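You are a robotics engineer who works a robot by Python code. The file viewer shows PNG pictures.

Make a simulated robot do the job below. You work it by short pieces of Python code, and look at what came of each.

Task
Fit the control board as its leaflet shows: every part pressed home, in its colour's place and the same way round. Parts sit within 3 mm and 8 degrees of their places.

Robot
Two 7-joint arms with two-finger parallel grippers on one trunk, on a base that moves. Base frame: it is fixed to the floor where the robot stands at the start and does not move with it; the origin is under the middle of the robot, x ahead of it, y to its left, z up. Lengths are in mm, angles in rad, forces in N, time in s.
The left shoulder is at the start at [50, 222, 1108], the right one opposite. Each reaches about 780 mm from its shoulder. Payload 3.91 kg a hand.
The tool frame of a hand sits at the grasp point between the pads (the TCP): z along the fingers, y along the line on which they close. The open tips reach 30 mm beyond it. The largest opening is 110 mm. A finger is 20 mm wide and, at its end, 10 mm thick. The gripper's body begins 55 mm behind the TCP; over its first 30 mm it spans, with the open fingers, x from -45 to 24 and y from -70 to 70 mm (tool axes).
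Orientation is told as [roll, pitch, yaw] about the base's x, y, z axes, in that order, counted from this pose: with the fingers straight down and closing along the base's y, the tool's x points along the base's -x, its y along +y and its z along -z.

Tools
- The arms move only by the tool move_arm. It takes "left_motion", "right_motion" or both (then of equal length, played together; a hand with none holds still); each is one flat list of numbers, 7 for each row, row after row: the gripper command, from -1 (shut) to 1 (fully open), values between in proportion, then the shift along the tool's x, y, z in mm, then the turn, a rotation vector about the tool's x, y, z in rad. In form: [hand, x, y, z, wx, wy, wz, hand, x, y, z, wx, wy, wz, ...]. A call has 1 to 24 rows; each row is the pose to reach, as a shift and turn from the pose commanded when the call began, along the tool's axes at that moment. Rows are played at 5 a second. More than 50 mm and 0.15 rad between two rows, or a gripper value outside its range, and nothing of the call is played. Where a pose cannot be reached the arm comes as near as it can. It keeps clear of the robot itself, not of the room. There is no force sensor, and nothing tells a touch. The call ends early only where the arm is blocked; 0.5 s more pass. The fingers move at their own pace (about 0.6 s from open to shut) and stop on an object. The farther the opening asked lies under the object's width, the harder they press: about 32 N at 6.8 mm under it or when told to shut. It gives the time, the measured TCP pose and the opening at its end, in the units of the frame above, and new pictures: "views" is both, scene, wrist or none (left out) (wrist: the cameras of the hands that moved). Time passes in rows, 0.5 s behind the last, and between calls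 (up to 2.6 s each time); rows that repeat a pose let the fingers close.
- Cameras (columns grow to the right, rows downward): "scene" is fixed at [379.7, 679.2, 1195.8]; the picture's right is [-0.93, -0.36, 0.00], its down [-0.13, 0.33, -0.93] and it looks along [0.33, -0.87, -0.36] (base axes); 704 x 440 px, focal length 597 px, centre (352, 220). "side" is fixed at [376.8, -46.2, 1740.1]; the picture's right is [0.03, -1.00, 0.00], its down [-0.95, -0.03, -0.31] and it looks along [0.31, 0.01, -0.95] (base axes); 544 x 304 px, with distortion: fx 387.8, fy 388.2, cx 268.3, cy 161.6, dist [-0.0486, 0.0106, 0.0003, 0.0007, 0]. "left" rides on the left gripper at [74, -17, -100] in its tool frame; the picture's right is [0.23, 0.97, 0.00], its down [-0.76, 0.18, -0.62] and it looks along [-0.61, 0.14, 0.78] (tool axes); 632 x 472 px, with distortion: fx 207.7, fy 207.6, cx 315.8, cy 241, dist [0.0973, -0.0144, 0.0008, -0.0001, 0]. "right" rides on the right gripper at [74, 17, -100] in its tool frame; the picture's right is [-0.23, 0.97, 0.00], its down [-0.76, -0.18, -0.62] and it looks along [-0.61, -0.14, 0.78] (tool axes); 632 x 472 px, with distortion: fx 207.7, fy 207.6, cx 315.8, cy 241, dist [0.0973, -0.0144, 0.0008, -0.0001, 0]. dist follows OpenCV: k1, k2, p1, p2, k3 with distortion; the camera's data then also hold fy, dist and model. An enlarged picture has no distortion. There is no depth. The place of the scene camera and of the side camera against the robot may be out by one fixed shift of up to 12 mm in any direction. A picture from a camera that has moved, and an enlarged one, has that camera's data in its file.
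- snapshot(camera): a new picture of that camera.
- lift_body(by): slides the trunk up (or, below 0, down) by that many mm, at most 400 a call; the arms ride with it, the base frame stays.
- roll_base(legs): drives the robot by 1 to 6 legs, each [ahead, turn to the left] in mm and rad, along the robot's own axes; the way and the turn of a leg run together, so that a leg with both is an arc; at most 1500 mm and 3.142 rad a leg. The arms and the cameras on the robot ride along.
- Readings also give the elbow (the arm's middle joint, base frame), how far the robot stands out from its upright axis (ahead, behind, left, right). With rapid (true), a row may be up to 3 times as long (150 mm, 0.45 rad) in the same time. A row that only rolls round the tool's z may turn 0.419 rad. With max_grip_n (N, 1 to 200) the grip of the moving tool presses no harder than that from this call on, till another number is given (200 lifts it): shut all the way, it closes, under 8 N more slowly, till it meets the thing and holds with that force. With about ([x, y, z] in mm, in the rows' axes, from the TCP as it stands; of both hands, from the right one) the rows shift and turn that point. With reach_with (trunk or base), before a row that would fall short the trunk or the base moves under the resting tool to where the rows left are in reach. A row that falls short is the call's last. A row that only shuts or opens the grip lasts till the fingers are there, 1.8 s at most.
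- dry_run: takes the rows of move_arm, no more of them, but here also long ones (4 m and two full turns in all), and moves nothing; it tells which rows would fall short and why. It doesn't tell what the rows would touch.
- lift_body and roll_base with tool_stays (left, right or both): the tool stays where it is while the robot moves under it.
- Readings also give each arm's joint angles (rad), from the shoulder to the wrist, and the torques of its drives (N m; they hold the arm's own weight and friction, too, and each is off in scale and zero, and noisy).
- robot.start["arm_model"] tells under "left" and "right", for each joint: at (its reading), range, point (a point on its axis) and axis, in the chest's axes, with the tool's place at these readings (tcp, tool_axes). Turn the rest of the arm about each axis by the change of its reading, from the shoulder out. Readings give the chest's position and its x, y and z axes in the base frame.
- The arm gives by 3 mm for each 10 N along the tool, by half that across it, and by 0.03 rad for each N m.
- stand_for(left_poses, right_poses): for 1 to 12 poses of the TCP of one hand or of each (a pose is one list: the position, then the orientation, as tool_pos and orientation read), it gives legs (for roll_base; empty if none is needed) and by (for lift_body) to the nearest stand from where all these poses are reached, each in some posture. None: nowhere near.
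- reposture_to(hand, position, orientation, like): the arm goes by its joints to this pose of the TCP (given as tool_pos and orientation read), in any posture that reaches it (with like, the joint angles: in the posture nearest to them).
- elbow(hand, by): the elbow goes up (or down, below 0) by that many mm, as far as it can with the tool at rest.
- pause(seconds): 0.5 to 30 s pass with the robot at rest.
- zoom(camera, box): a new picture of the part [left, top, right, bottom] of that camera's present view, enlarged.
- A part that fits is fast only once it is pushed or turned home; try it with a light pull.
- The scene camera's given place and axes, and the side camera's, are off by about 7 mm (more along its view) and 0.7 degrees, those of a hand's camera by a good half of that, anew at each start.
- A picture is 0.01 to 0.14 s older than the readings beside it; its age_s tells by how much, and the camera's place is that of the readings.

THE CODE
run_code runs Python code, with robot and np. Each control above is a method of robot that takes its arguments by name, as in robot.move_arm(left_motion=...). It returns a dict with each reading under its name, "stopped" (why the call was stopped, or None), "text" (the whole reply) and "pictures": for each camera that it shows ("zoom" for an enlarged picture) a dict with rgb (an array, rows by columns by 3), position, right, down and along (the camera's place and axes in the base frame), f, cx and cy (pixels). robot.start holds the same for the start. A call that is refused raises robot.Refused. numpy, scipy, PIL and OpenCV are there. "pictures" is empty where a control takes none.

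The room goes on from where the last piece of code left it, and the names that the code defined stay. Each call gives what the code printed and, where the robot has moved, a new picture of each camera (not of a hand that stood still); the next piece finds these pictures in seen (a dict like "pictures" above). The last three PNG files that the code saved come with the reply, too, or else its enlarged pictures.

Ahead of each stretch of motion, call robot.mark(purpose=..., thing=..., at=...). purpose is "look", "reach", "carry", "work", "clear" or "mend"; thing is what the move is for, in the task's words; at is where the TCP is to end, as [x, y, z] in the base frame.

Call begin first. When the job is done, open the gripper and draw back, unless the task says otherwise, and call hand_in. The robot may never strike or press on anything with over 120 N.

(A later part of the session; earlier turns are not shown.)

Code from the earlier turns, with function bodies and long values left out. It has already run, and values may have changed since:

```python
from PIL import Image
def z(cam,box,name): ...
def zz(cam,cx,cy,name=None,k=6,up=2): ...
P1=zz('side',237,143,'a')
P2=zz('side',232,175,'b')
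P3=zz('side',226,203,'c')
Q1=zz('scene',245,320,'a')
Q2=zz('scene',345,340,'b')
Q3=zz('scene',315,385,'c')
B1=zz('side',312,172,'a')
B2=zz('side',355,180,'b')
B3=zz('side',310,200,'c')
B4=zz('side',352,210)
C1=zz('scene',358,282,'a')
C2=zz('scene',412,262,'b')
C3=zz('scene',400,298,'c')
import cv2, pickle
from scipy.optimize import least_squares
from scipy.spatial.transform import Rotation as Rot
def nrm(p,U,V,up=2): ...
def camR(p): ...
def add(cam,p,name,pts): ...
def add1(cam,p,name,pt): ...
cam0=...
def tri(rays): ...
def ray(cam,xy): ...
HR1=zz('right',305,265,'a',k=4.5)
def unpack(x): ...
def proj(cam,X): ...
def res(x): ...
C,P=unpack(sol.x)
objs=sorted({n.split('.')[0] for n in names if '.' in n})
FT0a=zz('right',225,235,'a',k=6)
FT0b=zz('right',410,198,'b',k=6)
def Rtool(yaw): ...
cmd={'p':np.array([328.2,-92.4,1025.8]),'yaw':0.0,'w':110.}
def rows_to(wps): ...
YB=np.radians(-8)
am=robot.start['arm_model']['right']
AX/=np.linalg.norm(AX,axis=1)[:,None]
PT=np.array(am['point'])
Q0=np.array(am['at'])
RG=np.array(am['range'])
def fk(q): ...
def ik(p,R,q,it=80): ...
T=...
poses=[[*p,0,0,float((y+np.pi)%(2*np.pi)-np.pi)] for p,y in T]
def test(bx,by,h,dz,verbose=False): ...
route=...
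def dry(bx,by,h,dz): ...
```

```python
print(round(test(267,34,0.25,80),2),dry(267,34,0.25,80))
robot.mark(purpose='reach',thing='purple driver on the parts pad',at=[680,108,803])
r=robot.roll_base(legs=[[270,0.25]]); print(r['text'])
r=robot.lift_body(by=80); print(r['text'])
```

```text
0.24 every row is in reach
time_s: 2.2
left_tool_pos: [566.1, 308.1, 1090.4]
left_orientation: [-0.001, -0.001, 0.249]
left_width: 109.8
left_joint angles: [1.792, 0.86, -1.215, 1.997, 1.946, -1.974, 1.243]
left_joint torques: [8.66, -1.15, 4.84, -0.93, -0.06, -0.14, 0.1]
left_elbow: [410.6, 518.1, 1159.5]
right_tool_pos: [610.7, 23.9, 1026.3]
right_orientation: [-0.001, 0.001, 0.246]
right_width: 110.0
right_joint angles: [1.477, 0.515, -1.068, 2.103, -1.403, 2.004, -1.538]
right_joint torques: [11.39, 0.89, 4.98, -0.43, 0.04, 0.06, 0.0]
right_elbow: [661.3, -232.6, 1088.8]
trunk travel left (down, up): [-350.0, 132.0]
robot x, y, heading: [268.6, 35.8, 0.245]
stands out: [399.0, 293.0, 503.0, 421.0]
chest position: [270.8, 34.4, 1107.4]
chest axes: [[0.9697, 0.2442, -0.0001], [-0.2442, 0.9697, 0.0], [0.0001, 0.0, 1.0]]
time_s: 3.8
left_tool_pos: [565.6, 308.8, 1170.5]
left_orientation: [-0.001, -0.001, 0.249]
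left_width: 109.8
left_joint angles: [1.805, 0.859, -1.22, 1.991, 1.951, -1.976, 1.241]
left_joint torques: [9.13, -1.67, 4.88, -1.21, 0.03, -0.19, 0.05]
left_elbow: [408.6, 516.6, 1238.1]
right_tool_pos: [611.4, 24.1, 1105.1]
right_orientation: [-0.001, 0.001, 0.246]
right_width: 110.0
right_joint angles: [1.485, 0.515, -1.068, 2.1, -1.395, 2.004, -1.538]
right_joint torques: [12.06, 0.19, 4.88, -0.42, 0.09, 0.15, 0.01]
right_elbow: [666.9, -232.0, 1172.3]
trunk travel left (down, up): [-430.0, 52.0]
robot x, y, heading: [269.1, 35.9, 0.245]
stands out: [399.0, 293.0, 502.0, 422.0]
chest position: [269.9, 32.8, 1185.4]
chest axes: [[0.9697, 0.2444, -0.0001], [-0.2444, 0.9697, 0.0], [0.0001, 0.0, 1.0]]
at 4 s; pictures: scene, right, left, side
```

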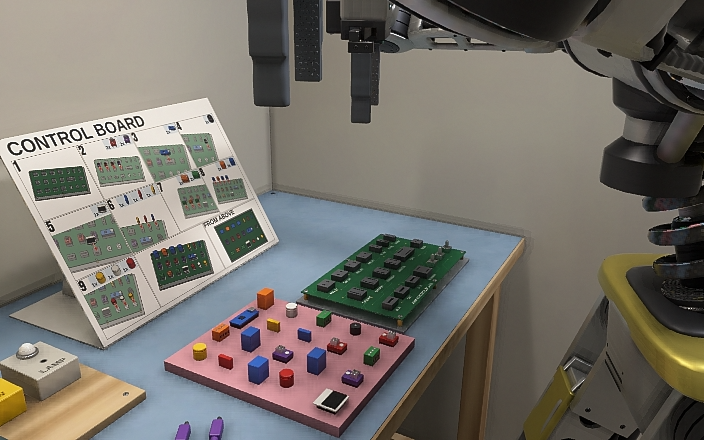

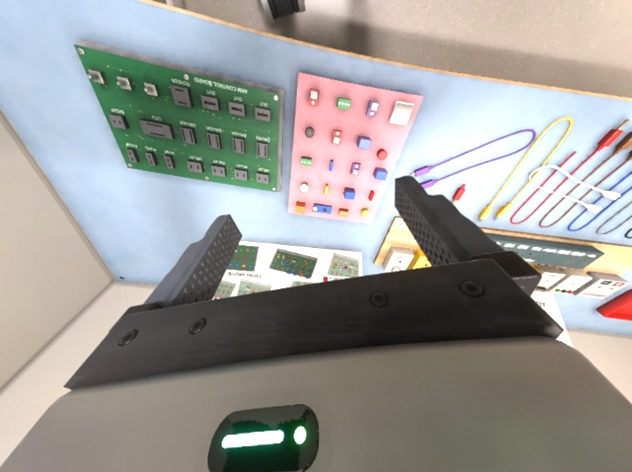

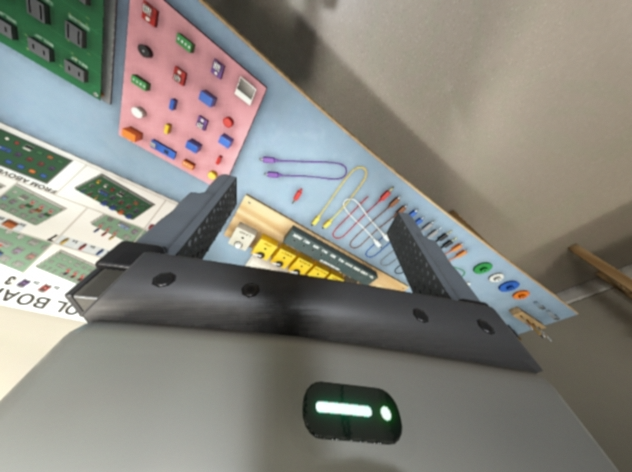

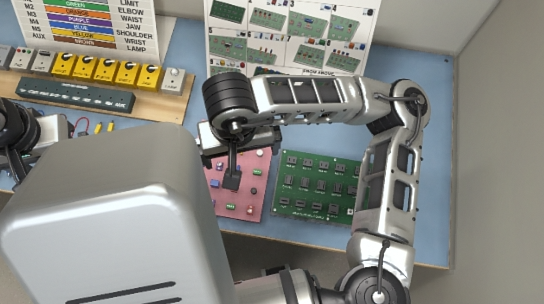

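```python
lastr=r
HV={}
def grab(key,centres,k=6):
    ps=[zz('right',cx,cy,None,k=k) for cx,cy in centres]
    HV[key]={'pics':ps,'read':(np.array(lastr['right_tool_pos']),np.array(lastr['right_orientation']),lastr['right_width']),'cmd':dict(cmd)}
    return ps
cmd={'p':np.array([611.2,24.0,1105.6]),'yaw':0.246,'w':110.}
ps=grab('h1',[(140,100),(145,140),(232,115),(230,158),(355,115),(340,180)])
print(ps[0]['position'],camR(ps[0]).round(4), lastr['right_tool_pos'],lastr['right_orientation'])
Image.fromarray(np.vstack([np.hstack([ps[0]['rgb'],ps[2]['rgb']]),np.hstack([ps[4]['rgb'],ps[5]['rgb']])])).save('a.png')
```

```text
[ 534.9   23.  1206.3] [[-0.02  0.78  0.62]
 [ 1.    0.01  0.01]
 [ 0.    0.62 -0.78]] [611.4, 24.1, 1105.1] [-0.001, 0.001, 0.246]
at 4 s; pictures: a.png
```

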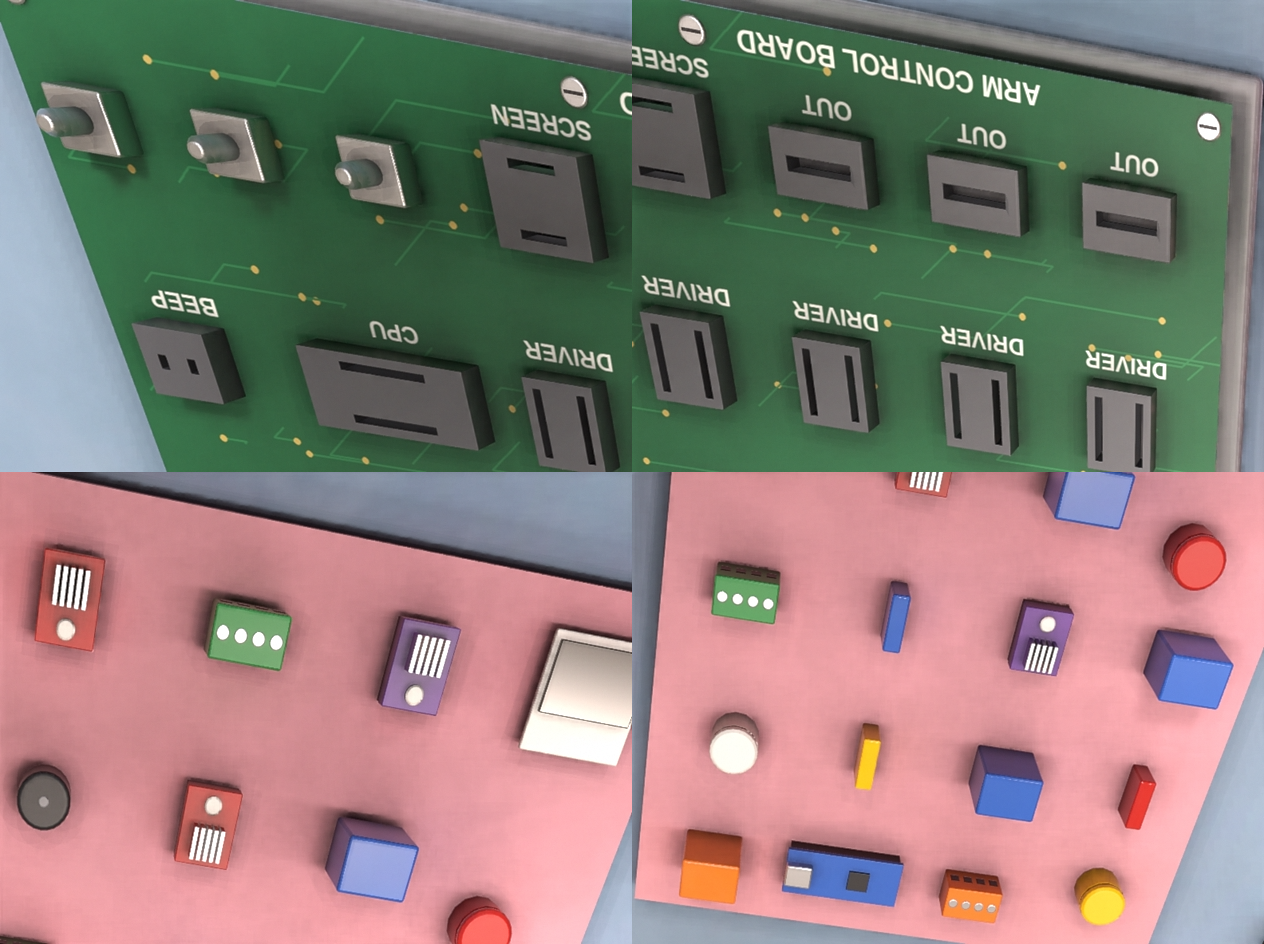

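```python
from scipy.ndimage import map_coordinates, gaussian_filter
from scipy.sparse import lil_matrix
# geometry: local x forward, y left, z relative to the object's top
G=dict(sRx=18.6,sRy=23.9,sRo=6.0,sRa=6.0,sRb=2.4, sDx=23.6,sDy=19.1,sDo=6.0,sDa=18.5,sDb=2.4, sFx=21.7,sFy=10.1,sFo=4.6,sFa=5.8,sFb=2.4,
 sCx=20.7,sCy=44.0,sCo=7.2,sCa=2.4,sCb=23.0, sBx=18.0,sBy=18.2,sBo=3.8,sBa=4.0,sBb=2.4, sOx=15.8,sOy=24.1,sOa=4.0,sOb=17.0, sSx=24.1,sSy=24.1,sSo=8.4,sSa=2.4,sSb=11.8,
 sKx=13.0,sKy=13.0,
 Dx=21.1,Dy=16.5,Rx=15.2,Ry=20.8,Ox=12.5,Oy=20.8,Fx=18.2,Fy=5.8,Cx=18.1,Cy=44.1,Sx=29.6,Sy=29.6,Kr=7.6,Br=7.5,
 zs=786.6,zsK=784.5,zD=779.5,zR=795.3,zO=785.5,zF=785.4,zC=778.5,zS=778.6,zK=786.4,zB=783.0,yawB=YB,zpad=771.5)
def rect(ox,oy,dx,dy,z=0):
    c=np.array([[ox+dx/2,oy+dy/2,z],[ox+dx/2,oy-dy/2,z],[ox-dx/2,oy-dy/2,z],[ox-dx/2,oy+dy/2,z]])
    return np.stack([c,np.roll(c,-1,0)],1)
def circ(r,z=0,n=24,ox=0):
    a=np.arange(n)*2*np.pi/n;c=np.c_[ox+r*np.cos(a),r*np.sin(a),np.full(n,z)]
    return np.stack([c,np.roll(c,-1,0)],1)
def verts(dx,dy,z0,z1):
    return np.stack([rect(0,0,dx,dy,z0)[:,0],rect(0,0,dx,dy,z1)[:,0]],1)
def segs_local(t,G):
    if t in('sR','sD','sB'): return np.vstack([rect(0,0,G[t+'x'],G[t+'y'])]+[rect(0,s*G[t+'o'],G[t+'a'],G[t+'b']) for s in(1,-1)])
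    if t in('sF','sC','sS'): return np.vstack([rect(0,0,G[t+'x'],G[t+'y'])]+[rect(s*G[t+'o'],0,G[t+'a'],G[t+'b']) for s in(1,-1)])
    if t=='sO': return np.vstack([rect(0,0,G['sOx'],G['sOy']),rect(0,0,G['sOa'],G['sOb'])])
    if t=='sK': return rect(0,0,G['sKx'],G['sKy'])
    if t in 'KB': return circ(G[t+'r'])
    return rect(0,0,G[t+'x'],G[t+'y'])
def boxes_local(t,G):  # (ox,oy,dx,dy,ztop,zbot) for hiding
    if t=='sK': return [(0,0,13,13,0,-8),(0,0,6.5,6.5,14,0)]
    if t[0]=='s': return [(0,0,G[t+'x'],G[t+'y'],0,-10)]
    h=G['z'+t]-G['zpad']
    if t in 'KB': return [(0,0,G[t+'r']*1.3,G[t+'r']*1.3,0,-h)]
    b=[(0,0,G[t+'x'],G[t+'y'],0,-h)]
    if t=='D': b.append((3.5,0,10,10.5,7.5,0))
    if t=='C': b.append((0,-18,9,9.5,4,0))
    if t=='S': b.append((-3.5,0,20,28,2.5,0))
    return b
OB={}
for o in objs:
    if all(o+'.'+c in P for c in ['FL','FR','NR','NL']):
        q=np.array([P[o+'.'+c] for c in ['FL','FR','NR','NL']]).mean(0)
        OB[o]=dict(t=('s'+o[1] if o[0]=='s' else o[1]),x=q[0],y=q[1],yaw=YB)
def hit(cam,xy,z):
    o,d=ray(cam,xy); return o+d*(z-o[2])/d[2]
for n,t,p,uv,z in [('pDp1','D',P2,(395.3,198.2),779.5),('pDr1','D',P2,(575.2,455.2),779.5),('pRb2','R',P2,(158.5,138.5),795.3),('pFr','F',P1,(157.5,325),785.4)]:
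    q=hit(C['side'],nrm(p,*uv),z); OB[n]=dict(t=t,x=q[0],y=q[1],yaw=YB)
for n,t,k in [('pKy','K','Ky'),('pKw','K','Kw'),('pKr','K','Kr'),('pBZ','B','BZ')]: OB[n]=dict(t=t,x=P[k][0],y=P[k][1],yaw=YB)
for n,uv in [('sK1',(946,422)),('sK2',(1037,338)),('sK3',(1121,258))]:
    q=hit(C['scene'],nrm(C2,*uv),785.5); OB[n]=dict(t='sK',x=q[0],y=q[1],yaw=YB)
OB['pDp2']['yaw']+=np.pi;OB['pDr2']['yaw']+=np.pi
def opose(o,G):
    t=o['t']
    z=o['z'] if 'z' in o else (G['zsK'] if t=='sK' else G['zs'] if t[0]=='s' else G['z'+t])
    yaw=G['yawB'] if t[0]=='s' else o['yaw']
    c,s=np.cos(yaw),np.sin(yaw)
    R=np.array([[c,-s,0],[s,c,0],[0,0,1]])
    if 'tilt' in o: R=R@Rot.from_rotvec([o['tilt'][0],o['tilt'][1],0]).as_matrix()
    return np.array([o['x'],o['y'],z]),R
def segs_world(o,G):
    p,R=opose(o,G); return segs_local(o['t'],G)@R.T+p
def all_boxes(OB,G):
    out=[]
    for n,o in OB.items():
        p,R=opose(o,G)
        for ox,oy,dx,dy,zt,zb in boxes_local(o['t'],G): out.append((p+R@[ox,oy,(zt+zb)/2],R,np.array([dx,dy,zt-zb])/2-0.02))
    return out
def finger_boxes(p,R,w,m=0.7):
    out=[]
    for s in(1,-1):
        out.append((p+R@[0,s*(w/2+5),17],R,np.array([10+m,5+m,13+m])))
        out.append((p+R@[0,s*(w/2+8),-24],R,np.array([11+m,8+m,31])))
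    out.append((p+R@[-10,0,-85],R,np.array([37,80,35])))
    return out
def visible(c,X,boxes):
    ok=np.ones(len(X),bool)
    for bc,R,h in boxes:
        o=(c-bc)@R;d=(X-c)@R
        with np.errstate(divide='ignore',invalid='ignore'):
            t1=(-h-o)/d;t2=(h-o)/d
        tn=np.minimum(t1,t2).max(1);tf=np.maximum(t1,t2).min(1)
        ok&=~((tn<tf)&(tn<1-0.3/np.linalg.norm(d,axis=1))&(tf>0))
    return ok
def pix(cam,p,X):
    q=(X-cam[0])@cam[1]; return q[...,:2]/q[...,2:]*p['f']+[p['cx']-0.5,p['cy']-0.5]
def prep(p):
    if 'im' not in p: p['im']=gaussian_filter(p['rgb'].astype(np.float32),(0.7,0.7,0))
    return p['im']
def samp(im,uv): return np.stack([map_coordinates(im[...,k],[uv[...,1],uv[...,0]],order=1,mode='nearest') for k in range(3)],-1)
def samples(cam,p,OBs,G,boxes,step=6,segf=None):
    H,W=p['rgb'].shape[:2];N=[];I=[];X=[];Tn=[]
    for n,o in OBs.items():
        S=(segf or segs_world)(o,G)
        if (((S[:,0]-cam[0])@cam[1])[:,2]<10).any(): continue
        U=pix(cam,p,S)
        if U[...,0].max()<0 or U[...,0].min()>W or U[...,1].max()<0 or U[...,1].min()>H: continue
        for i,(s,u) in enumerate(zip(S,U)):
            L=np.linalg.norm(u[1]-u[0])
            if o['t'] in 'KB' and len(S)>=24 and i<24: ts=[0.5]
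            elif L<9: continue
            else: ts=np.linspace(max(0.1,4/L),1-max(0.1,4/L),int(np.clip(L/step,1,14)))
            for t in ts: N.append(n);I.append(i);X.append(s[0]+t*(s[1]-s[0]));Tn.append((u[1]-u[0])/L)
    if not N: return None
    N=np.array(N);I=np.array(I);X=np.array(X);Tn=np.array(Tn);U=pix(cam,p,X)
    ok=(U[:,0]>6)&(U[:,0]<W-7)&(U[:,1]>6)&(U[:,1]<H-7)&visible(cam[0],X,boxes)
    return N[ok],I[ok],U[ok],Tn[ok]
def coarse(cam,p,OBs,G,boxes,rng=40,segf=None):
    s=samples(cam,p,OBs,G,boxes,segf=segf)
    if s is None or len(s[0])<8: return np.zeros(2)
    N,I,U,Tn=s;im=gaussian_filter(prep(p),(1.2,1.2,0));gy,gx=np.gradient(im,axis=(0,1));H,W=im.shape[:2]
    d=np.arange(-rng,rng+1);sc=np.zeros((len(d),len(d)))
    for u,t in list(zip(U,Tn))[::max(1,len(U)//300)]:
        xs=np.clip(np.round(u[0]+d).astype(int),0,W-1);ys=np.clip(np.round(u[1]+d).astype(int),0,H-1)
        g=gx[np.ix_(ys,xs)]*(-t[1])+gy[np.ix_(ys,xs)]*t[0]
        sc+=np.sqrt(np.linalg.norm(g,axis=-1))
    j,i=np.unravel_index(sc.argmax(),sc.shape); return np.array([d[i],d[j]],float)
def measure(cam,p,OBs,G,boxes,s=4,shift=(0,0),thr=3.5,segf=None):
    sm=samples(cam,p,OBs,G,boxes,segf=segf)
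    if sm is None or len(sm[0])==0: return None
    N,I,U,Tn=sm;U=U+shift;Nn=np.c_[-Tn[:,1],Tn[:,0]];im=prep(p)
    d=np.arange(-s-1,s+1.01,0.5)
    pr=sum(samp(im,U[:,None]+d[None,:,None]*Nn[:,None]+k*Tn[:,None]) for k in(-2,-1,0,1,2))/5
    g=np.linalg.norm(pr[:,2:]-pr[:,:-2],axis=-1);dd=d[1:-1]
    pk=np.zeros_like(g);pk[:,1:-1]=g[:,1:-1]*((g[:,1:-1]>=g[:,2:])&(g[:,1:-1]>=g[:,:-2]))
    k=(pk*np.exp(-dd**2/(2*(0.7*s)**2))).argmax(1);ar=np.arange(len(k));ok=pk[ar,k]>thr
    k=np.clip(k,2,len(dd)-3)
    w=np.stack([g[ar,k+j] for j in(-2,-1,0,1,2)],1);w=np.maximum(w-0.5*g[ar,k][:,None],0)+1e-9
    off=dd[k]+0.5*(w@np.array([-2,-1,0,1,2.]))/w.sum(1)
    Um=U+off[:,None]*Nn
    xy=(Um-[p['cx']-0.5,p['cy']-0.5])/p['f']
    return N[ok],I[ok],xy[ok],np.full(ok.sum(),p['f'])
def cat(ms):
    ms=[m for m in ms if m is not None]
    return tuple(np.concatenate([m[i] for m in ms]) for i in range(4))
def edge_res(cam,S,xy,f):
    q=(S-cam[0])@cam[1];l=np.cross(q[:,0],q[:,1]);l/=np.linalg.norm(l[:,:2],axis=1)[:,None]
    return (l[:,0]*xy[:,0]+l[:,1]*xy[:,1]+l[:,2])*f
def gather(m,OBs,G,segf=None):
    S=np.zeros((len(m[0]),2,3))
    for n in set(m[0]):
        k=m[0]==n;S[k]=(segf or segs_world)(OBs[n],G)[m[1][k]]
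    return S
def move_cam(cam,x): return cam[0]+x[:3],Rot.from_rotvec(np.array(x[3:6])/1000).as_matrix()@cam[1]
def pnp(cam,pics,OBs,G,boxes,rng=40,prior=(5,15)):
    c=cam;x=np.zeros(6)
    for it,s in enumerate((6,5,3,2.5)):
        m=cat([measure(c,p,OBs,G,boxes,s,coarse(c,p,OBs,G,boxes,rng) if it==0 and rng else (0,0)) for p in pics])
        S=gather(m,OBs,G)
        so=least_squares(lambda x:np.r_[edge_res(move_cam(cam,x),S,m[2],m[3]),x[:3]/prior[0],x[3:]/prior[1]],x,loss='cauchy',f_scale=s/4)
        x=so.x;c=move_cam(cam,x)
    return c,x,np.median(np.abs(so.fun)),len(so.fun)
def overlay(cam,p,OBs,G,up=2,segf=None,col=(0,255,255),im=None):
    if im is None: im=cv2.resize(p['rgb'],None,fx=up,fy=up,interpolation=cv2.INTER_CUBIC)
    for n,o in OBs.items():
        S=(segf or segs_world)(o,G)
        if (((S[:,0]-cam[0])@cam[1])[:,2]<10).any(): continue
        for u in (pix(cam,p,S)+0.5)*up-0.5:
            if np.abs(u).max()<5000: cv2.line(im,tuple(int(v) for v in u[0]*16),tuple(int(v) for v in u[1]*16),col,1,cv2.LINE_AA,4)
    return im
VIEW={'scene':dict(cam=C['scene'],pics=[Q1,Q2,Q3,C1,C2,C3],fb=[]),'side':dict(cam=C['side'],pics=[P1,P2,P3,B1,B2,B3,B4],fb=[]),
      'h0':dict(cam=C['right0'],pics=[HR1],fb=finger_boxes(np.array([328.,-92,1026]),Rtool(0),110))}
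bx=all_boxes(OB,G)
p=HV['h1']['pics'][0];fb=finger_boxes(cmd['p'],Rtool(cmd['yaw']),110)
c,x,e,n=pnp((np.array(p['position'],float),camR(p)),HV['h1']['pics'],OB,G,bx+fb,rng=35);print(x,e,n)
VIEW['h1']=dict(cam=c,pics=HV['h1']['pics'],fb=fb)
ps=HV['h1']['pics']
Image.fromarray(np.vstack([np.hstack([overlay(c,ps[i],OB,G,1) for i in (0,2)]),np.hstack([overlay(c,ps[i],OB,G,1) for i in (4,5)])])).save('a.png')
```

```text
[-0.73  1.49 -6.67  0.37  1.09  1.93] 0.40246561393679947 2792
at 4 s; pictures: a.png
```

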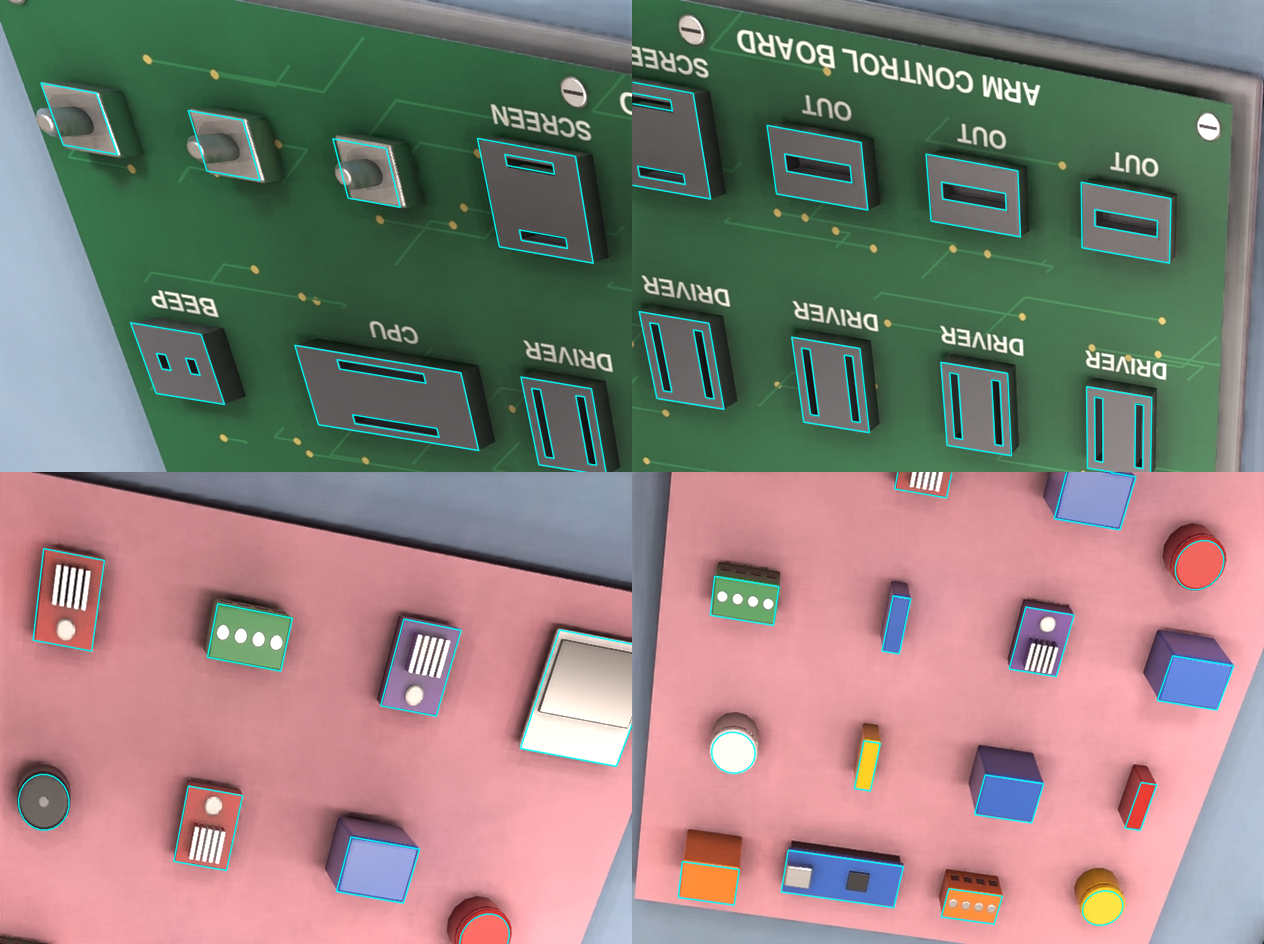

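```python
# nominal hand camera in the tool frame
def Rread(o): return Rot.from_euler('xyz',o).as_matrix()@np.diag([-1.,1,-1])
Rtc0=Rread(HV['h1']['read'][1]).T@camR(HV['h1']['pics'][0]); 
Rtc0b=Rread(robot.start['right_orientation']).T@camR(HR1)
print(Rtc0.round(3), Rot.from_matrix(Rtc0@Rtc0b.T).as_rotvec()*1000)
Rtc0=Rot.from_matrix([Rtc0,Rtc0b]).mean().as_matrix(); ptc0=np.array([74.,17,-100])
HE=np.zeros(6)
def handcam(HE): return move_cam((ptc0,Rtc0),HE)
def tool_given(p):
    R=camR(p)@Rtc0.T; return np.array(p['position'],float)-R@ptc0,R
def cam_from_tool(tp,tR,HE):
    hp,hR=handcam(HE); return tp+tR@hp,tR@hR
def tool_from_cam(c,HE):
    hp,hR=handcam(HE); R=c[1]@hR.T; return c[0]-R@hp,R
def fsegs(w,pw=10.0):
    S=[]
    for s in(1,-1):
        y=s*w/2
        S+=[[[pw-1,y,30],[1-pw,y,30]],[[pw,y,28],[pw,y,0]],[[-pw,y,28],[-pw,y,0]]]
    return np.array(S,float)
def fover(p,w,HE,up=1):
    return overlay(handcam(HE),p,{'f':{'t':'f'}},G,up,segf=lambda o,G:fsegs(w))
Image.fromarray(np.hstack([fover(FT0a,110,HE),fover(FT0b,110,HE)])).save('a.png')
```

```text
[[-0.23 -0.76 -0.61]
 [ 0.97 -0.18 -0.14]
 [-0.   -0.62  0.78]] [-0.62  0.2  -0.83]
at 4 s; pictures: a.png
```

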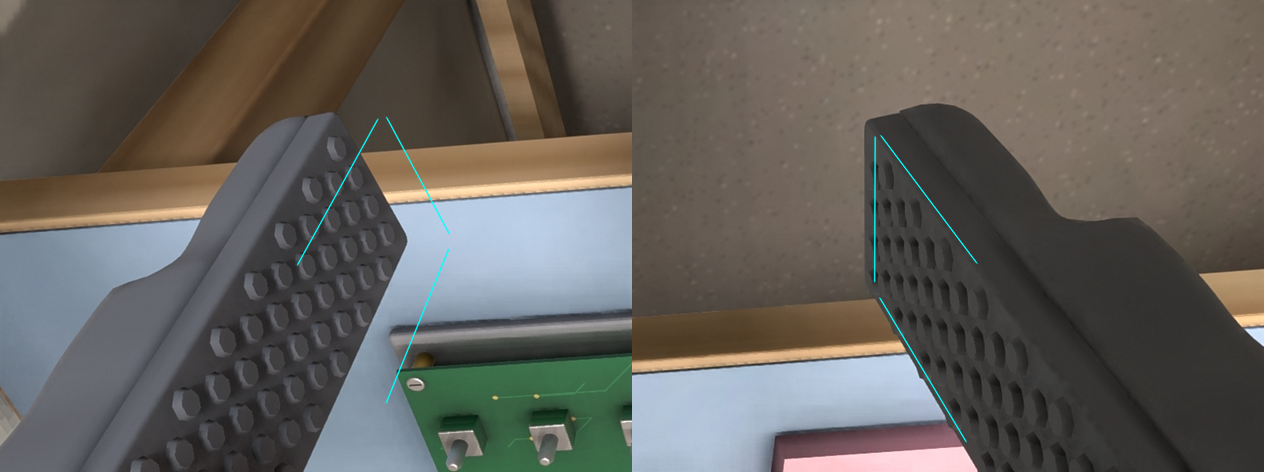

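```python
FP=[(nrm(FT0a,672,220),1,-1,110),(nrm(FT0a,818,485),-1,-1,110),(nrm(FT0b,465,238),1,1,110),(nrm(FT0b,465,565),-1,1,110)]
G.update(fw=10.0,fo=1.0)
TOOLG={'h0':tool_given(HR1),'h1':tool_given(HV['h1']['pics'][0])}
def BA(s=3,nfev=12,views=None):
    global HE
    views=views or list(VIEW)
    M={}
    for v in views:
        V=VIEW[v];obs_={n:o for n,o in OB.items() if n not in V.get('skip',())}
        bx=all_boxes(obs_,G)+V['fb']
        M[v]=cat([measure(V['cam'],p,obs_,G,bx,s) for p in V['pics']])
    gk=[k for k in G if k!='zpad'];ok=[(n,k) for n,o in OB.items() for k in (('x','y') if o['t'][0]=='s' or o['t'] in 'KB' else ('x','y','yaw'))]
    on=list(OB);nv=len(views)
    sc=lambda k:0.01 if 'yaw' in k else 1.0
    # global segment index
    base={};t=0
    for n in on: base[n]=t;t+=len(segs_local(OB[n]['t'],G))
    idx={v:np.array([base[n] for n in M[v][0]])+M[v][1] for v in views}
    def un(x):
        cs={v:move_cam(VIEW[v]['cam'],x[6*i:6*i+6]) for i,v in enumerate(views)}
        he=HE+x[6*nv:6*nv+6];j=6*nv+6
        g=dict(G)
        for k in gk: g[k]=G[k]+x[j]*sc(k);j+=1
        ob={n:dict(o) for n,o in OB.items()}
        for n,k in ok: ob[n][k]+=x[j]*sc(k);j+=1
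        return cs,he,g,ob
    def rs(x):
        cs,he,g,ob=un(x);S=np.vstack([segs_world(ob[n],g) for n in on]);r=[]
        for v in views: r.append(edge_res(cs[v],S[idx[v]],M[v][2],M[v][3]))
        r=np.concatenate(r);r=np.sign(r)*np.sqrt(np.log1p((r/0.6)**2))*0.6/1.2
        q=[]
        for v in views:
            if v in('scene','side'):
                q+=list((cs[v][0]-cam0[v][0])/8)+list(Rot.from_matrix(cs[v][1]@cam0[v][1].T).as_rotvec()/0.012)
            else:
                tp,tR=tool_from_cam(cs[v],he)
                q+=list((tp-TOOLG[v][0])/0.7)+list(Rot.from_matrix(tR@TOOLG[v][1].T).as_rotvec()/0.002)
        q+=list(he[:3]/3)+list(he[3:]/6)
        for xy,sx,sy,w in FP: q+=list((proj(handcam(he),np.array([sx*g['fw'],sy*(w/2+g['fo']),30]))-xy)*1246/3)
        q+=[(g['fw']-10)/1,(g['fo']-0.5)/1]
        return np.r_[r,q,x[6*nv+6:]*0.05]
    n=6*nv+6+len(gk)+len(ok)
    so=least_squares(rs,np.zeros(n),max_nfev=nfev,diff_step=None)
    cs,HE,g,ob=un(so.x);G.update(g)
    for n in OB: OB[n].update(ob[n])
    S=np.vstack([segs_world(OB[n],G) for n in on])
    for v in views:
        VIEW[v]['cam']=cs[v];e=edge_res(cs[v],S[idx[v]],M[v][2],M[v][3])
        ex=''
        if v in TOOLG:
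            tp,tR=tool_from_cam(cs[v],HE);ex=(tp-TOOLG[v][0],Rot.from_matrix(tR@TOOLG[v][1].T).as_rotvec()*1000)
        print(v,len(e),'med px %.2f'%np.median(np.abs(e)),ex)
    print('HE',HE)
import time;t0=time.time()
BA(4);print(time.time()-t0)
BA(3);print(time.time()-t0)
print({k:round(float(v),2) for k,v in G.items()},np.degrees(G['yawB']))
for n,o in OB.items(): print(n,'%.1f %.1f %.1f'%(o['x'],o['y'],np.degrees(o['yaw'])),end=' | ')
```

```text
scene 2902 med px 0.14 
side 2247 med px 0.17 
h0 13 med px 0.11 (array([-0.01,  0.19, -0.14]), array([0.58, 0.27, 0.36]))
h1 2814 med px 0.08 (array([-0.15, -0.37,  0.01]), array([-1.05, -0.38,  0.34]))
HE [-2.38  2.64  2.14 -1.12  0.47 -1.73]
9.202305793762207
scene 2886 med px 0.13 
side 2245 med px 0.18 
h0 5 med px 0.12 (array([ 0.03,  0.11, -0.05]), array([0.29, 0.03, 0.25]))
h1 2796 med px 0.09 (array([-0.07, -0.22, -0.02]), array([-0.84, -0.1 ,  0.37]))
HE [-2.44  2.72  2.19 -0.68  0.59 -1.37]
18.37666392326355
{'sRx': 18.88, 'sRy': 23.87, 'sRo': 5.99, 'sRa': 5.97, 'sRb': 2.13, 'sDx': 23.83, 'sDy': 18.88, 'sDo': 5.98, 'sDa': 18.28, 'sDb': 2.13, 'sFx': 21.86, 'sFy': 9.94, 'sFo': 4.54, 'sFa': 5.83, 'sFb': 2.11, 'sCx': 20.95, 'sCy': 43.84, 'sCo': 6.95, 'sCa': 2.11, 'sCb': 22.49, 'sBx': 17.86, 'sBy': 17.96, 'sBo': 3.78, 'sBa': 3.8, 'sBb': 2.07, 'sOx': 15.8, 'sOy': 23.84, 'sOa': 3.66, 'sOb': 16.43, 'sSx': 23.87, 'sSy': 23.86, 'sSo': 7.96, 'sSa': 2.18, 'sSb': 11.57, 'sKx': 13.77, 'sKy': 13.42, 'Dx': 21.23, 'Dy': 16.24, 'Rx': 15.36, 'Ry': 20.27, 'Ox': 12.66, 'Oy': 20.63, 'Fx': 18.5, 'Fy': 5.57, 'Cx': 18.52, 'Cy': 43.81, 'Sx': 29.8, 'Sy': 30.07, 'Kr': 8.31, 'Br': 7.61, 'zs': 792.18, 'zsK': 790.82, 'zD': 785.14, 'zR': 800.98, 'zO': 791.04, 'zF': 791.0, 'zC': 784.14, 'zS': 784.01, 'zK': 791.41, 'zB': 787.91, 'yawB': -0.14,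 'zpad': 771.5, 'fw': 9.94, 'fo': 1.19} -7.968708058719135
pCPU 776.4 45.0 -8.0 | pDp2 585.8 122.2 172.0 | pDr2 572.0 23.4 172.1 | pFb 677.7 58.9 -7.8 | pFy 726.9 51.9 -7.4 | pOg1 670.7 9.5 -7.7 | pOg2 578.9 72.8 -7.5 | pOo 783.3 94.5 -7.5 | pRb1 733.9 101.4 -7.5 | pRb3 635.2 115.4 -7.4 | pRo 769.4 -4.3 -7.2 | pSC 592.6 171.5 -7.8 | sBZ 619.3 -298.6 -8.0 | sCPU 627.1 -243.3 -8.0 | sD1 651.2 -71.4 -8.0 | sD2 645.4 -112.9 -8.0 | sD3 639.6 -154.4 -8.0 | sD4 633.7 -195.9 -8.0 | sF1 681.0 -246.9 -8.0 | sF2 676.8 -276.5 -8.0 | sF3 672.7 -306.2 -8.0 | sO1 596.2 -61.7 -8.0 | sO2 590.5 -102.2 -8.0 | sO3 584.8 -142.7 -8.0 | sR1 704.5 -78.9 -8.0 | sR2 698.7 -120.4 -8.0 | sR3 692.9 -161.9 -8.0 | sR4 687.1 -203.4 -8.0 | sSC 579.0 -184.1 -8.0 | pDp1 684.6 108.3 -7.7 | pDr1 628.3 65.9 -7.7 | pRb2 691.6 157.8 -7.5 | pFr 740.9 150.8 -7.9 | pKy 782.5 144.0 -8.0 | pKw 722.6 4.9 -8.0 | pKr 656.6 153.8 -8.0 | pBZ 621.7 16.4 -8.0 | sK1 573.2 -225.7 -8.0 | sK2 568.3 -260.4 -8.0 | sK3 563.5 -294.8 -8.0 |
at 4 s; pictures: none, as the robot has not moved
```

```python
YB=G['yawB'];G['zpad']=777.0
def finger_boxes(p,R,w,m=0.7):
    out=[]
    for s in(1,-1):
        out.append((p+R@[0,s*(w/2+5),17],R,np.array([10+m,5+m,13+m])))
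        out.append((p+R@[0,s*(w/2+8),-24],R,np.array([11+m,8+m,31])))
    out.append((p+R@[-10,0,-75],R,np.array([35,80,20])))
    return out
VIEW['h0']['fb']=finger_boxes(*TOOLG['h0'],110)
def ease(t): return t*t*(3-2*t)
def line(a,b,n,e=ease):
    return [(np.array(a[0],float)+(np.array(b[0],float)-a[0])*e(t),a[1]+(b[1]-a[1])*t,a[2]+(b[2]-a[2])*min(1,t*1.5)) for t in np.arange(1,n+1)/n]
def here(): return (cmd['p'].copy(),cmd['yaw'],cmd['w'])
LOG=[]
def go(wps,**kw):
    global lastr
    r=robot.move_arm(right_motion=rows_to(wps),**kw);lastr=r
    cmd['p']=np.array(wps[-1][0],float);cmd['yaw']=wps[-1][1];cmd['w']=wps[-1][2]
    LOG.append((cmd['p'].copy(),cmd['yaw'],np.array(r['right_tool_pos']),np.array(r['right_orientation']),r['right_width']))
    o=np.array(r['right_orientation']);o[2]=(o[2]-cmd['yaw']+np.pi)%(2*np.pi)-np.pi
    print('t=%.1f cmd'%r['time_s'],cmd['p'],'read-cmd',np.array(r['right_tool_pos'])-cmd['p'],'mrad',o*1000,'w',r['right_width'],'stop',r['stopped'])
    if r['stopped']: print(r['text']); raise RuntimeError('stopped')
    return r
o=OB['pDp1']
robot.mark(purpose='reach',thing='purple driver',at=[o['x'],o['y'],808.5])
w=line(here(),([o['x'],o['y'],842],YB,26),10)
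print(robot.dry_run(right_motion=rows_to(w))['text'])
r=go(w);print(r['text'])
```

```text
every row is in reach
t=6.2 cmd [684.6  108.31 842.  ] read-cmd [-0.9  -0.41  1.5 ] mrad [-3.    1.    4.08] w 26.2 stop None
time_s: 6.2
left_tool_pos: [566.5, 308.4, 1170.8]
left_orientation: [-0.001, -0.001, 0.249]
left_width: 109.8
left_joint angles: [1.794, 0.864, -1.225, 2.002, 1.943, -1.965, 1.239]
left_joint torques: [8.68, -0.73, 4.72, -1.23, -0.07, -0.07, 0.1]
left_elbow: [410.0, 516.4, 1245.6]
right_tool_pos: [683.7, 107.9, 843.5]
right_orientation: [-0.003, 0.001, -0.135]
right_width: 26.2
right_joint angles: [1.194, 0.309, -1.604, 1.548, -1.929, 1.422, -1.487]
right_joint torques: [13.21, 0.17, 5.1, 2.37, -0.05, 0.03, 0.01]
right_elbow: [651.7, -171.5, 1085.7]
right joints allow a turn about the tool's z of: [5.061, -1.571]
trunk travel left (down, up): [-430.0, 52.0]
robot x, y, heading: [269.1, 35.9, 0.245]
stands out: [467.0, 293.0, 503.0, 351.0]
chest position: [270.4, 33.7, 1190.8]
chest axes: [[0.9697, 0.2444, 0.0], [-0.2444, 0.9697, 0.0], [0.0, 0.0, 1.0]]
at 6 s; pictures: scene, right, side
```

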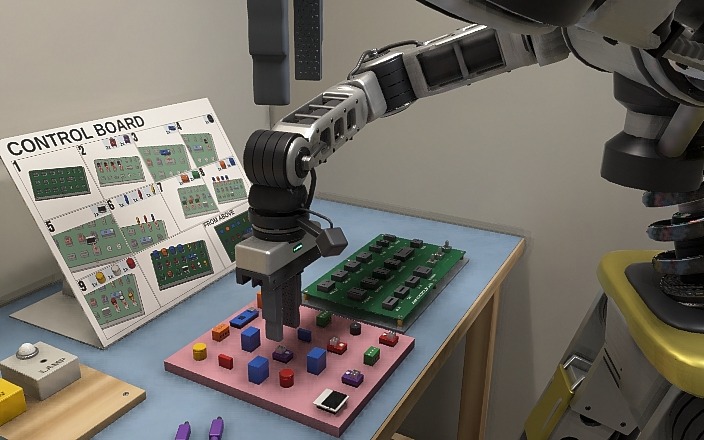

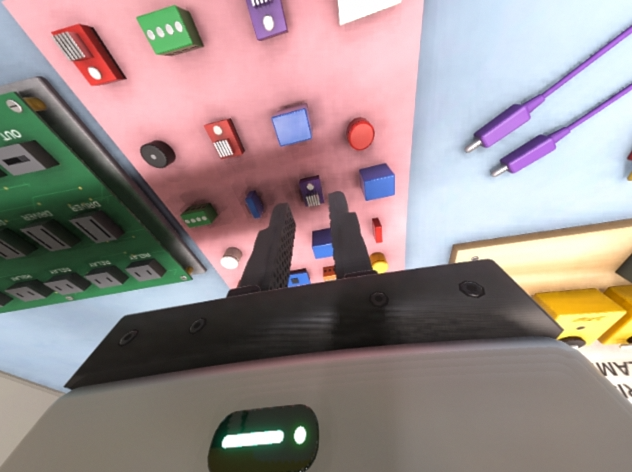

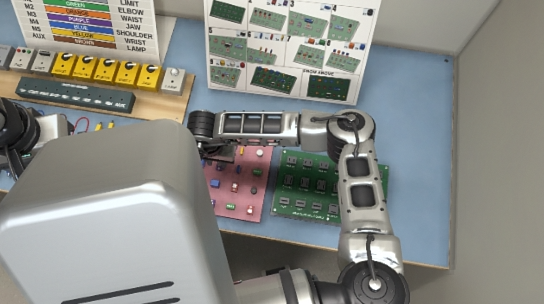

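```python
ps=grab('h2',[(310,200),(350,150),(250,150),(190,50),(320,38),(90,55),(80,240),(180,200)])
S2=zz('scene',283,340)
p=ps[0];TOOLG['h2']=tool_given(p);print(TOOLG['h2'][0]-cmd['p'],Rot.from_matrix(TOOLG['h2'][1]@Rtool(cmd['yaw']).T).as_rotvec()*1000)
fb=finger_boxes(*TOOLG['h2'],26.2,1.5)
c,x,e,n=pnp(cam_from_tool(*TOOLG['h2'],HE),ps,OB,G,all_boxes(OB,G)+fb,rng=30);print(x,e,n)
VIEW['h2']=dict(cam=c,pics=ps,fb=fb)
im=overlay(c,p,OB,G,2);overlay(handcam(HE),p,{'f':{'t':'f'}},G,2,segf=lambda o,G:fsegs(26.2),im=im,col=(255,255,0))
Image.fromarray(im).save('a.png')
tp,tR=tool_from_cam(c,HE)
im=overlay(VIEW['scene']['cam'],S2,OB,G,2);overlay(VIEW['scene']['cam'],S2,{'f':{'t':'f'}},G,2,segf=lambda o,G:fsegs(26.2)@tR.T+tp,im=im,col=(255,255,0))
Image.fromarray(im).save('b.png')
```

```text
[ 0.5  -0.43  1.75] [-4.61  2.51  4.71]
[-1.47  0.69  0.63  0.9   0.35 -1.08] 0.35542898974519377 725
at 6 s; pictures: a.png, b.png
```

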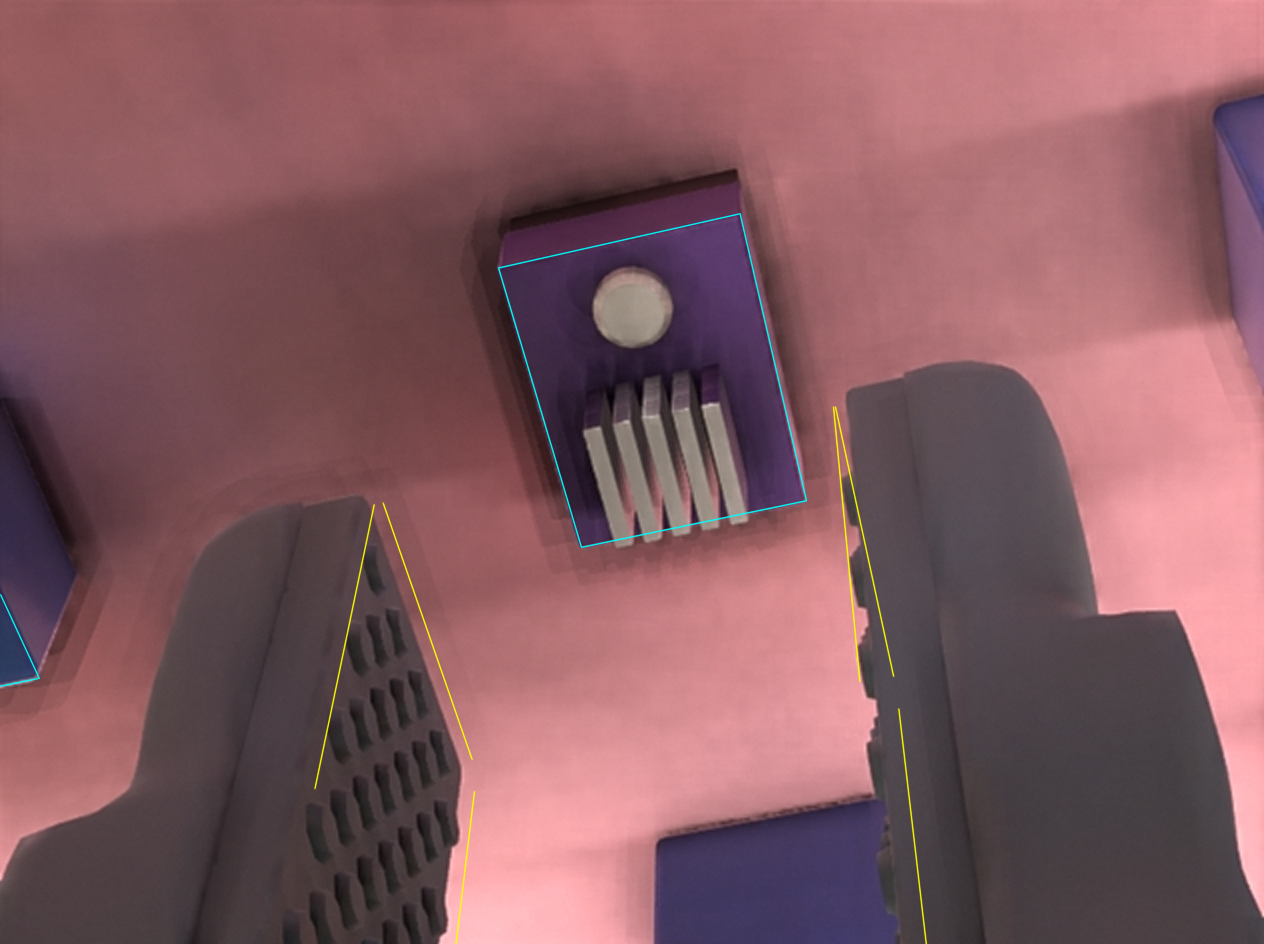

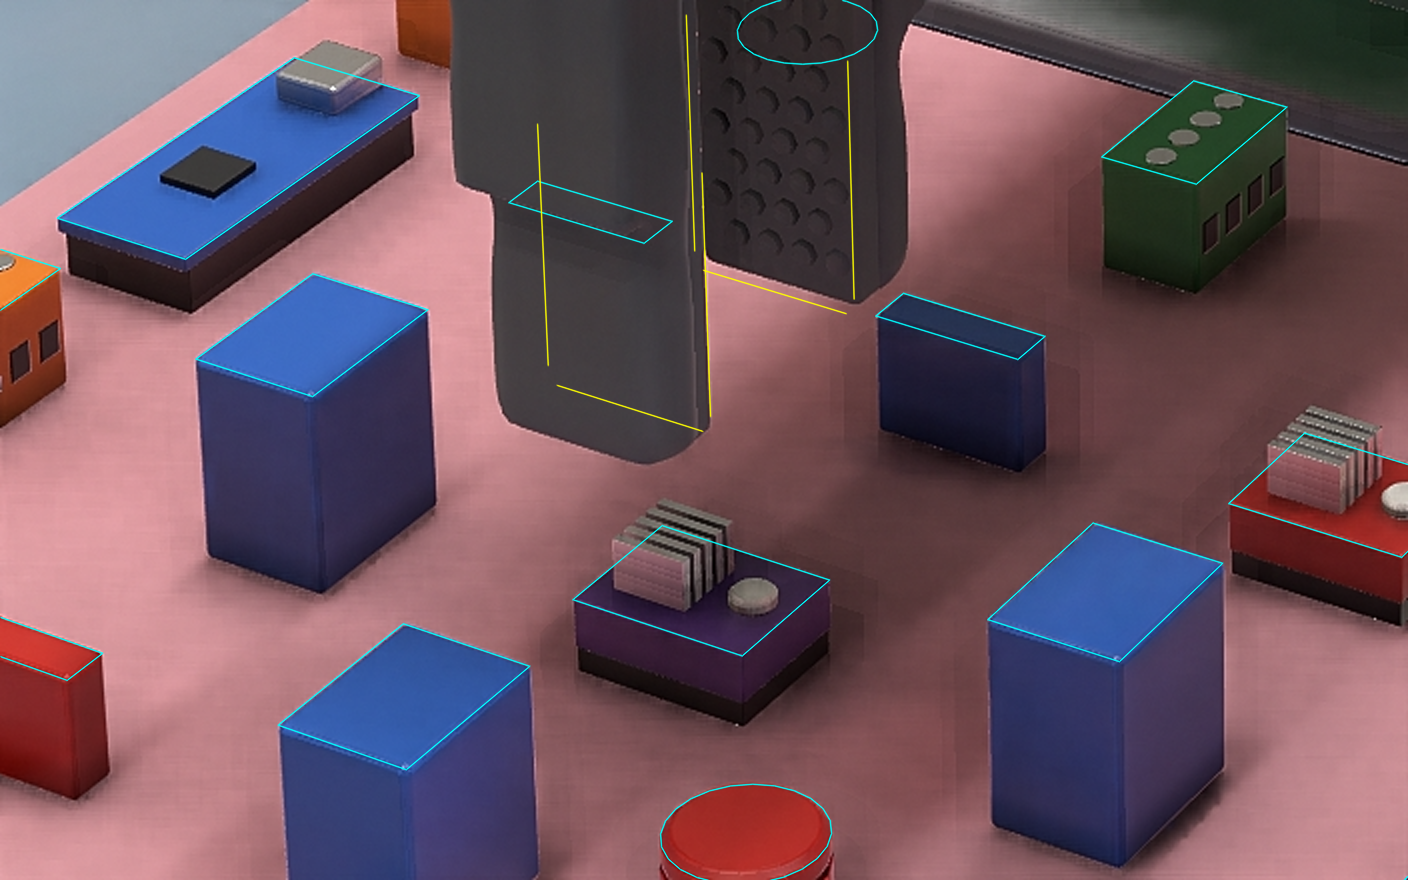

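```python
FP+=[(nrm(ps[0],366,494),1,-1,26.2),(nrm(ps[0],462,775),-1,-1,26.2),(nrm(ps[0],846,389),1,1,26.2)]
BA(3);
print({k:round(float(v),2) for k,v in G.items()},np.degrees(G['yawB']))
for n,o in OB.items(): print(n,'%.1f %.1f %.1f'%(o['x'],o['y'],np.degrees(o['yaw'])),end=' | ')
print()
def zat(cam,p,uv,XY):
    o,d=ray(cam,nrm(p,*uv));t=(np.array(XY)-o[:2])@d[:2]/(d[:2]@d[:2]);return o[2]+t*d[2]
sc=VIEW['scene']['cam']
def NL(n,ins=0):
    o=OB[n];p,R=opose(o,G);return (p+R@[-(G[o['t']+'x']/2-ins),G[o['t']+'y']/2-ins,0])[:2]
print('driver bottom',zat(sc,S2,(742,726),NL('pDp1',0.2)),'purple bottom',zat(sc,S2,(742,701),NL('pDp1')))
print('relay',zat(sc,S2,(1119,868),NL('pRb3')),zat(sc,S2,(321,595),NL('pRb1')),'fuse',zat(sc,S2,(1021,472),NL('pFb')),'out',zat(sc,S2,(1195,293),NL('pOg1')),'cpu',zat(sc,S2,(192,314),NL('pCPU',0.8)),zat(sc,S2,(186,272),NL('pCPU')))
print('socket foot',zat(sc,C1,(741,672),NL('sD1')))
for n,uv in [('sK1',(953,346)),('sK2',(1042,262)),('sK3',(1126,184))]: print(n,zat(sc,C2,uv,(OB[n]['x'],OB[n]['y'])))
tp,tR=tool_from_cam(VIEW['h2']['cam'],HE);print(tp,tp-cmd['p'],Rot.from_matrix(tR@Rtool(cmd['yaw']).T).as_rotvec()*1000)
rr=robot.snapshot(camera='right');print(rr['text'],tool_given(rr['pictures']['right'])[0]-cmd['p'])
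```

```text
scene 2884 med px 0.13 
side 2250 med px 0.18 
h0 183 med px 0.19 (array([ 0.06,  0.24, -0.02]), array([0.25, 0.19, 0.59]))
h1 2795 med px 0.09 (array([ 0.5 , -0.75, -0.01]), array([-1.17, -0.44,  0.58]))
h2 732 med px 0.17 (array([-0.7 ,  0.44,  0.  ]), array([ 0.5 ,  0.13, -0.93]))
HE [-2.91  2.64  2.97 -0.76  0.99 -0.49]
{'sRx': 18.92, 'sRy': 23.95, 'sRo': 6.0, 'sRa': 6.55, 'sRb': 2.11, 'sDx': 23.86, 'sDy': 18.93, 'sDo': 6.0, 'sDa': 18.59, 'sDb': 2.15, 'sFx': 21.92, 'sFy': 9.97, 'sFo': 4.5, 'sFa': 5.85, 'sFb': 2.12, 'sCx': 21.0, 'sCy': 43.95, 'sCo': 6.97, 'sCa': 2.12, 'sCb': 22.47, 'sBx': 17.9, 'sBy': 18.01, 'sBo': 3.79, 'sBa': 3.78, 'sBb': 2.08, 'sOx': 15.84, 'sOy': 23.9, 'sOa': 3.65, 'sOb': 16.47, 'sSx': 23.92, 'sSy': 23.92, 'sSo': 7.98, 'sSa': 2.18, 'sSb': 11.59, 'sKx': 13.81, 'sKy': 13.57, 'Dx': 21.31, 'Dy': 16.28, 'Rx': 15.41, 'Ry': 20.32, 'Ox': 12.69, 'Oy': 20.57, 'Fx': 18.49, 'Fy': 5.55, 'Cx': 18.55, 'Cy': 43.91, 'Sx': 29.91, 'Sy': 30.11, 'Kr': 8.36, 'Br': 7.65, 'zs': 790.52, 'zsK': 789.2, 'zD': 783.46, 'zR': 799.35, 'zO': 789.42, 'zF': 789.36, 'zC': 782.47, 'zS': 782.29, 'zK': 789.74, 'zB': 786.3, 'yawB': -0.14, 'zpad': 777.0, 'fw': 9.85, 'fo': 0.8} -8.014539588639702
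pCPU 777.8 44.2 -8.0 | pDp2 587.0 121.7 172.1 | pDr2 573.0 22.8 172.1 | pFb 678.9 58.3 -7.6 | pFy 728.3 51.2 -7.4 | pOg1 671.8 8.9 -7.6 | pOg2 580.0 72.3 -7.8 | pOo 784.8 93.8 -7.6 | pRb1 735.4 100.8 -7.5 | pRb3 636.5 115.0 -7.5 | pRo 770.8 -5.2 -7.2 | pSC 593.9 171.1 -7.8 | sBZ 620.3 -300.1 -8.0 | sCPU 628.1 -244.6 -8.0 | sD1 652.4 -72.3 -8.0 | sD2 646.5 -113.9 -8.0 | sD3 640.6 -155.5 -8.0 | sD4 634.8 -197.1 -8.0 | sF1 682.1 -248.2 -8.0 | sF2 677.9 -277.9 -8.0 | sF3 673.7 -307.6 -8.0 | sO1 597.2 -62.5 -8.0 | sO2 591.5 -103.1 -8.0 | sO3 585.8 -143.7 -8.0 | sR1 705.8 -79.9 -8.0 | sR2 699.9 -121.4 -8.0 | sR3 694.1 -163.0 -8.0 | sR4 688.2 -204.6 -8.0 | sSC 580.0 -185.2 -8.0 | pDp1 686.0 107.7 -7.9 | pDr1 629.4 65.2 -7.9 | pRb2 693.0 157.3 -7.3 | pFr 742.4 150.3 -7.8 | pKy 784.0 143.4 -8.0 | pKw 724.0 4.1 -8.0 | pKr 657.9 153.3 -8.0 | pBZ 622.7 15.7 -8.0 | sK1 574.1 -226.9 -8.0 | sK2 569.2 -261.6 -8.0 | sK3 564.3 -296.2 -8.0 | 
driver bottom 774.7642218278565 purple bottom 777.9724933124814
relay 775.2022684112264 774.9976194493886 fuse 775.0722899045237 out 775.1651228345595 cpu 774.5896187187852 780.755001288649
socket foot 780.9359898588273
sK1 801.6926983160113
sK2 801.7181567140293
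sK3 801.5130331558112
[684.41 108.32 843.75] [-0.19  0.01  1.75] [-4.11  2.64  3.78]
taken [ 0.5  -0.43  1.75]
at 6 s; pictures: none, as the robot has not moved
```

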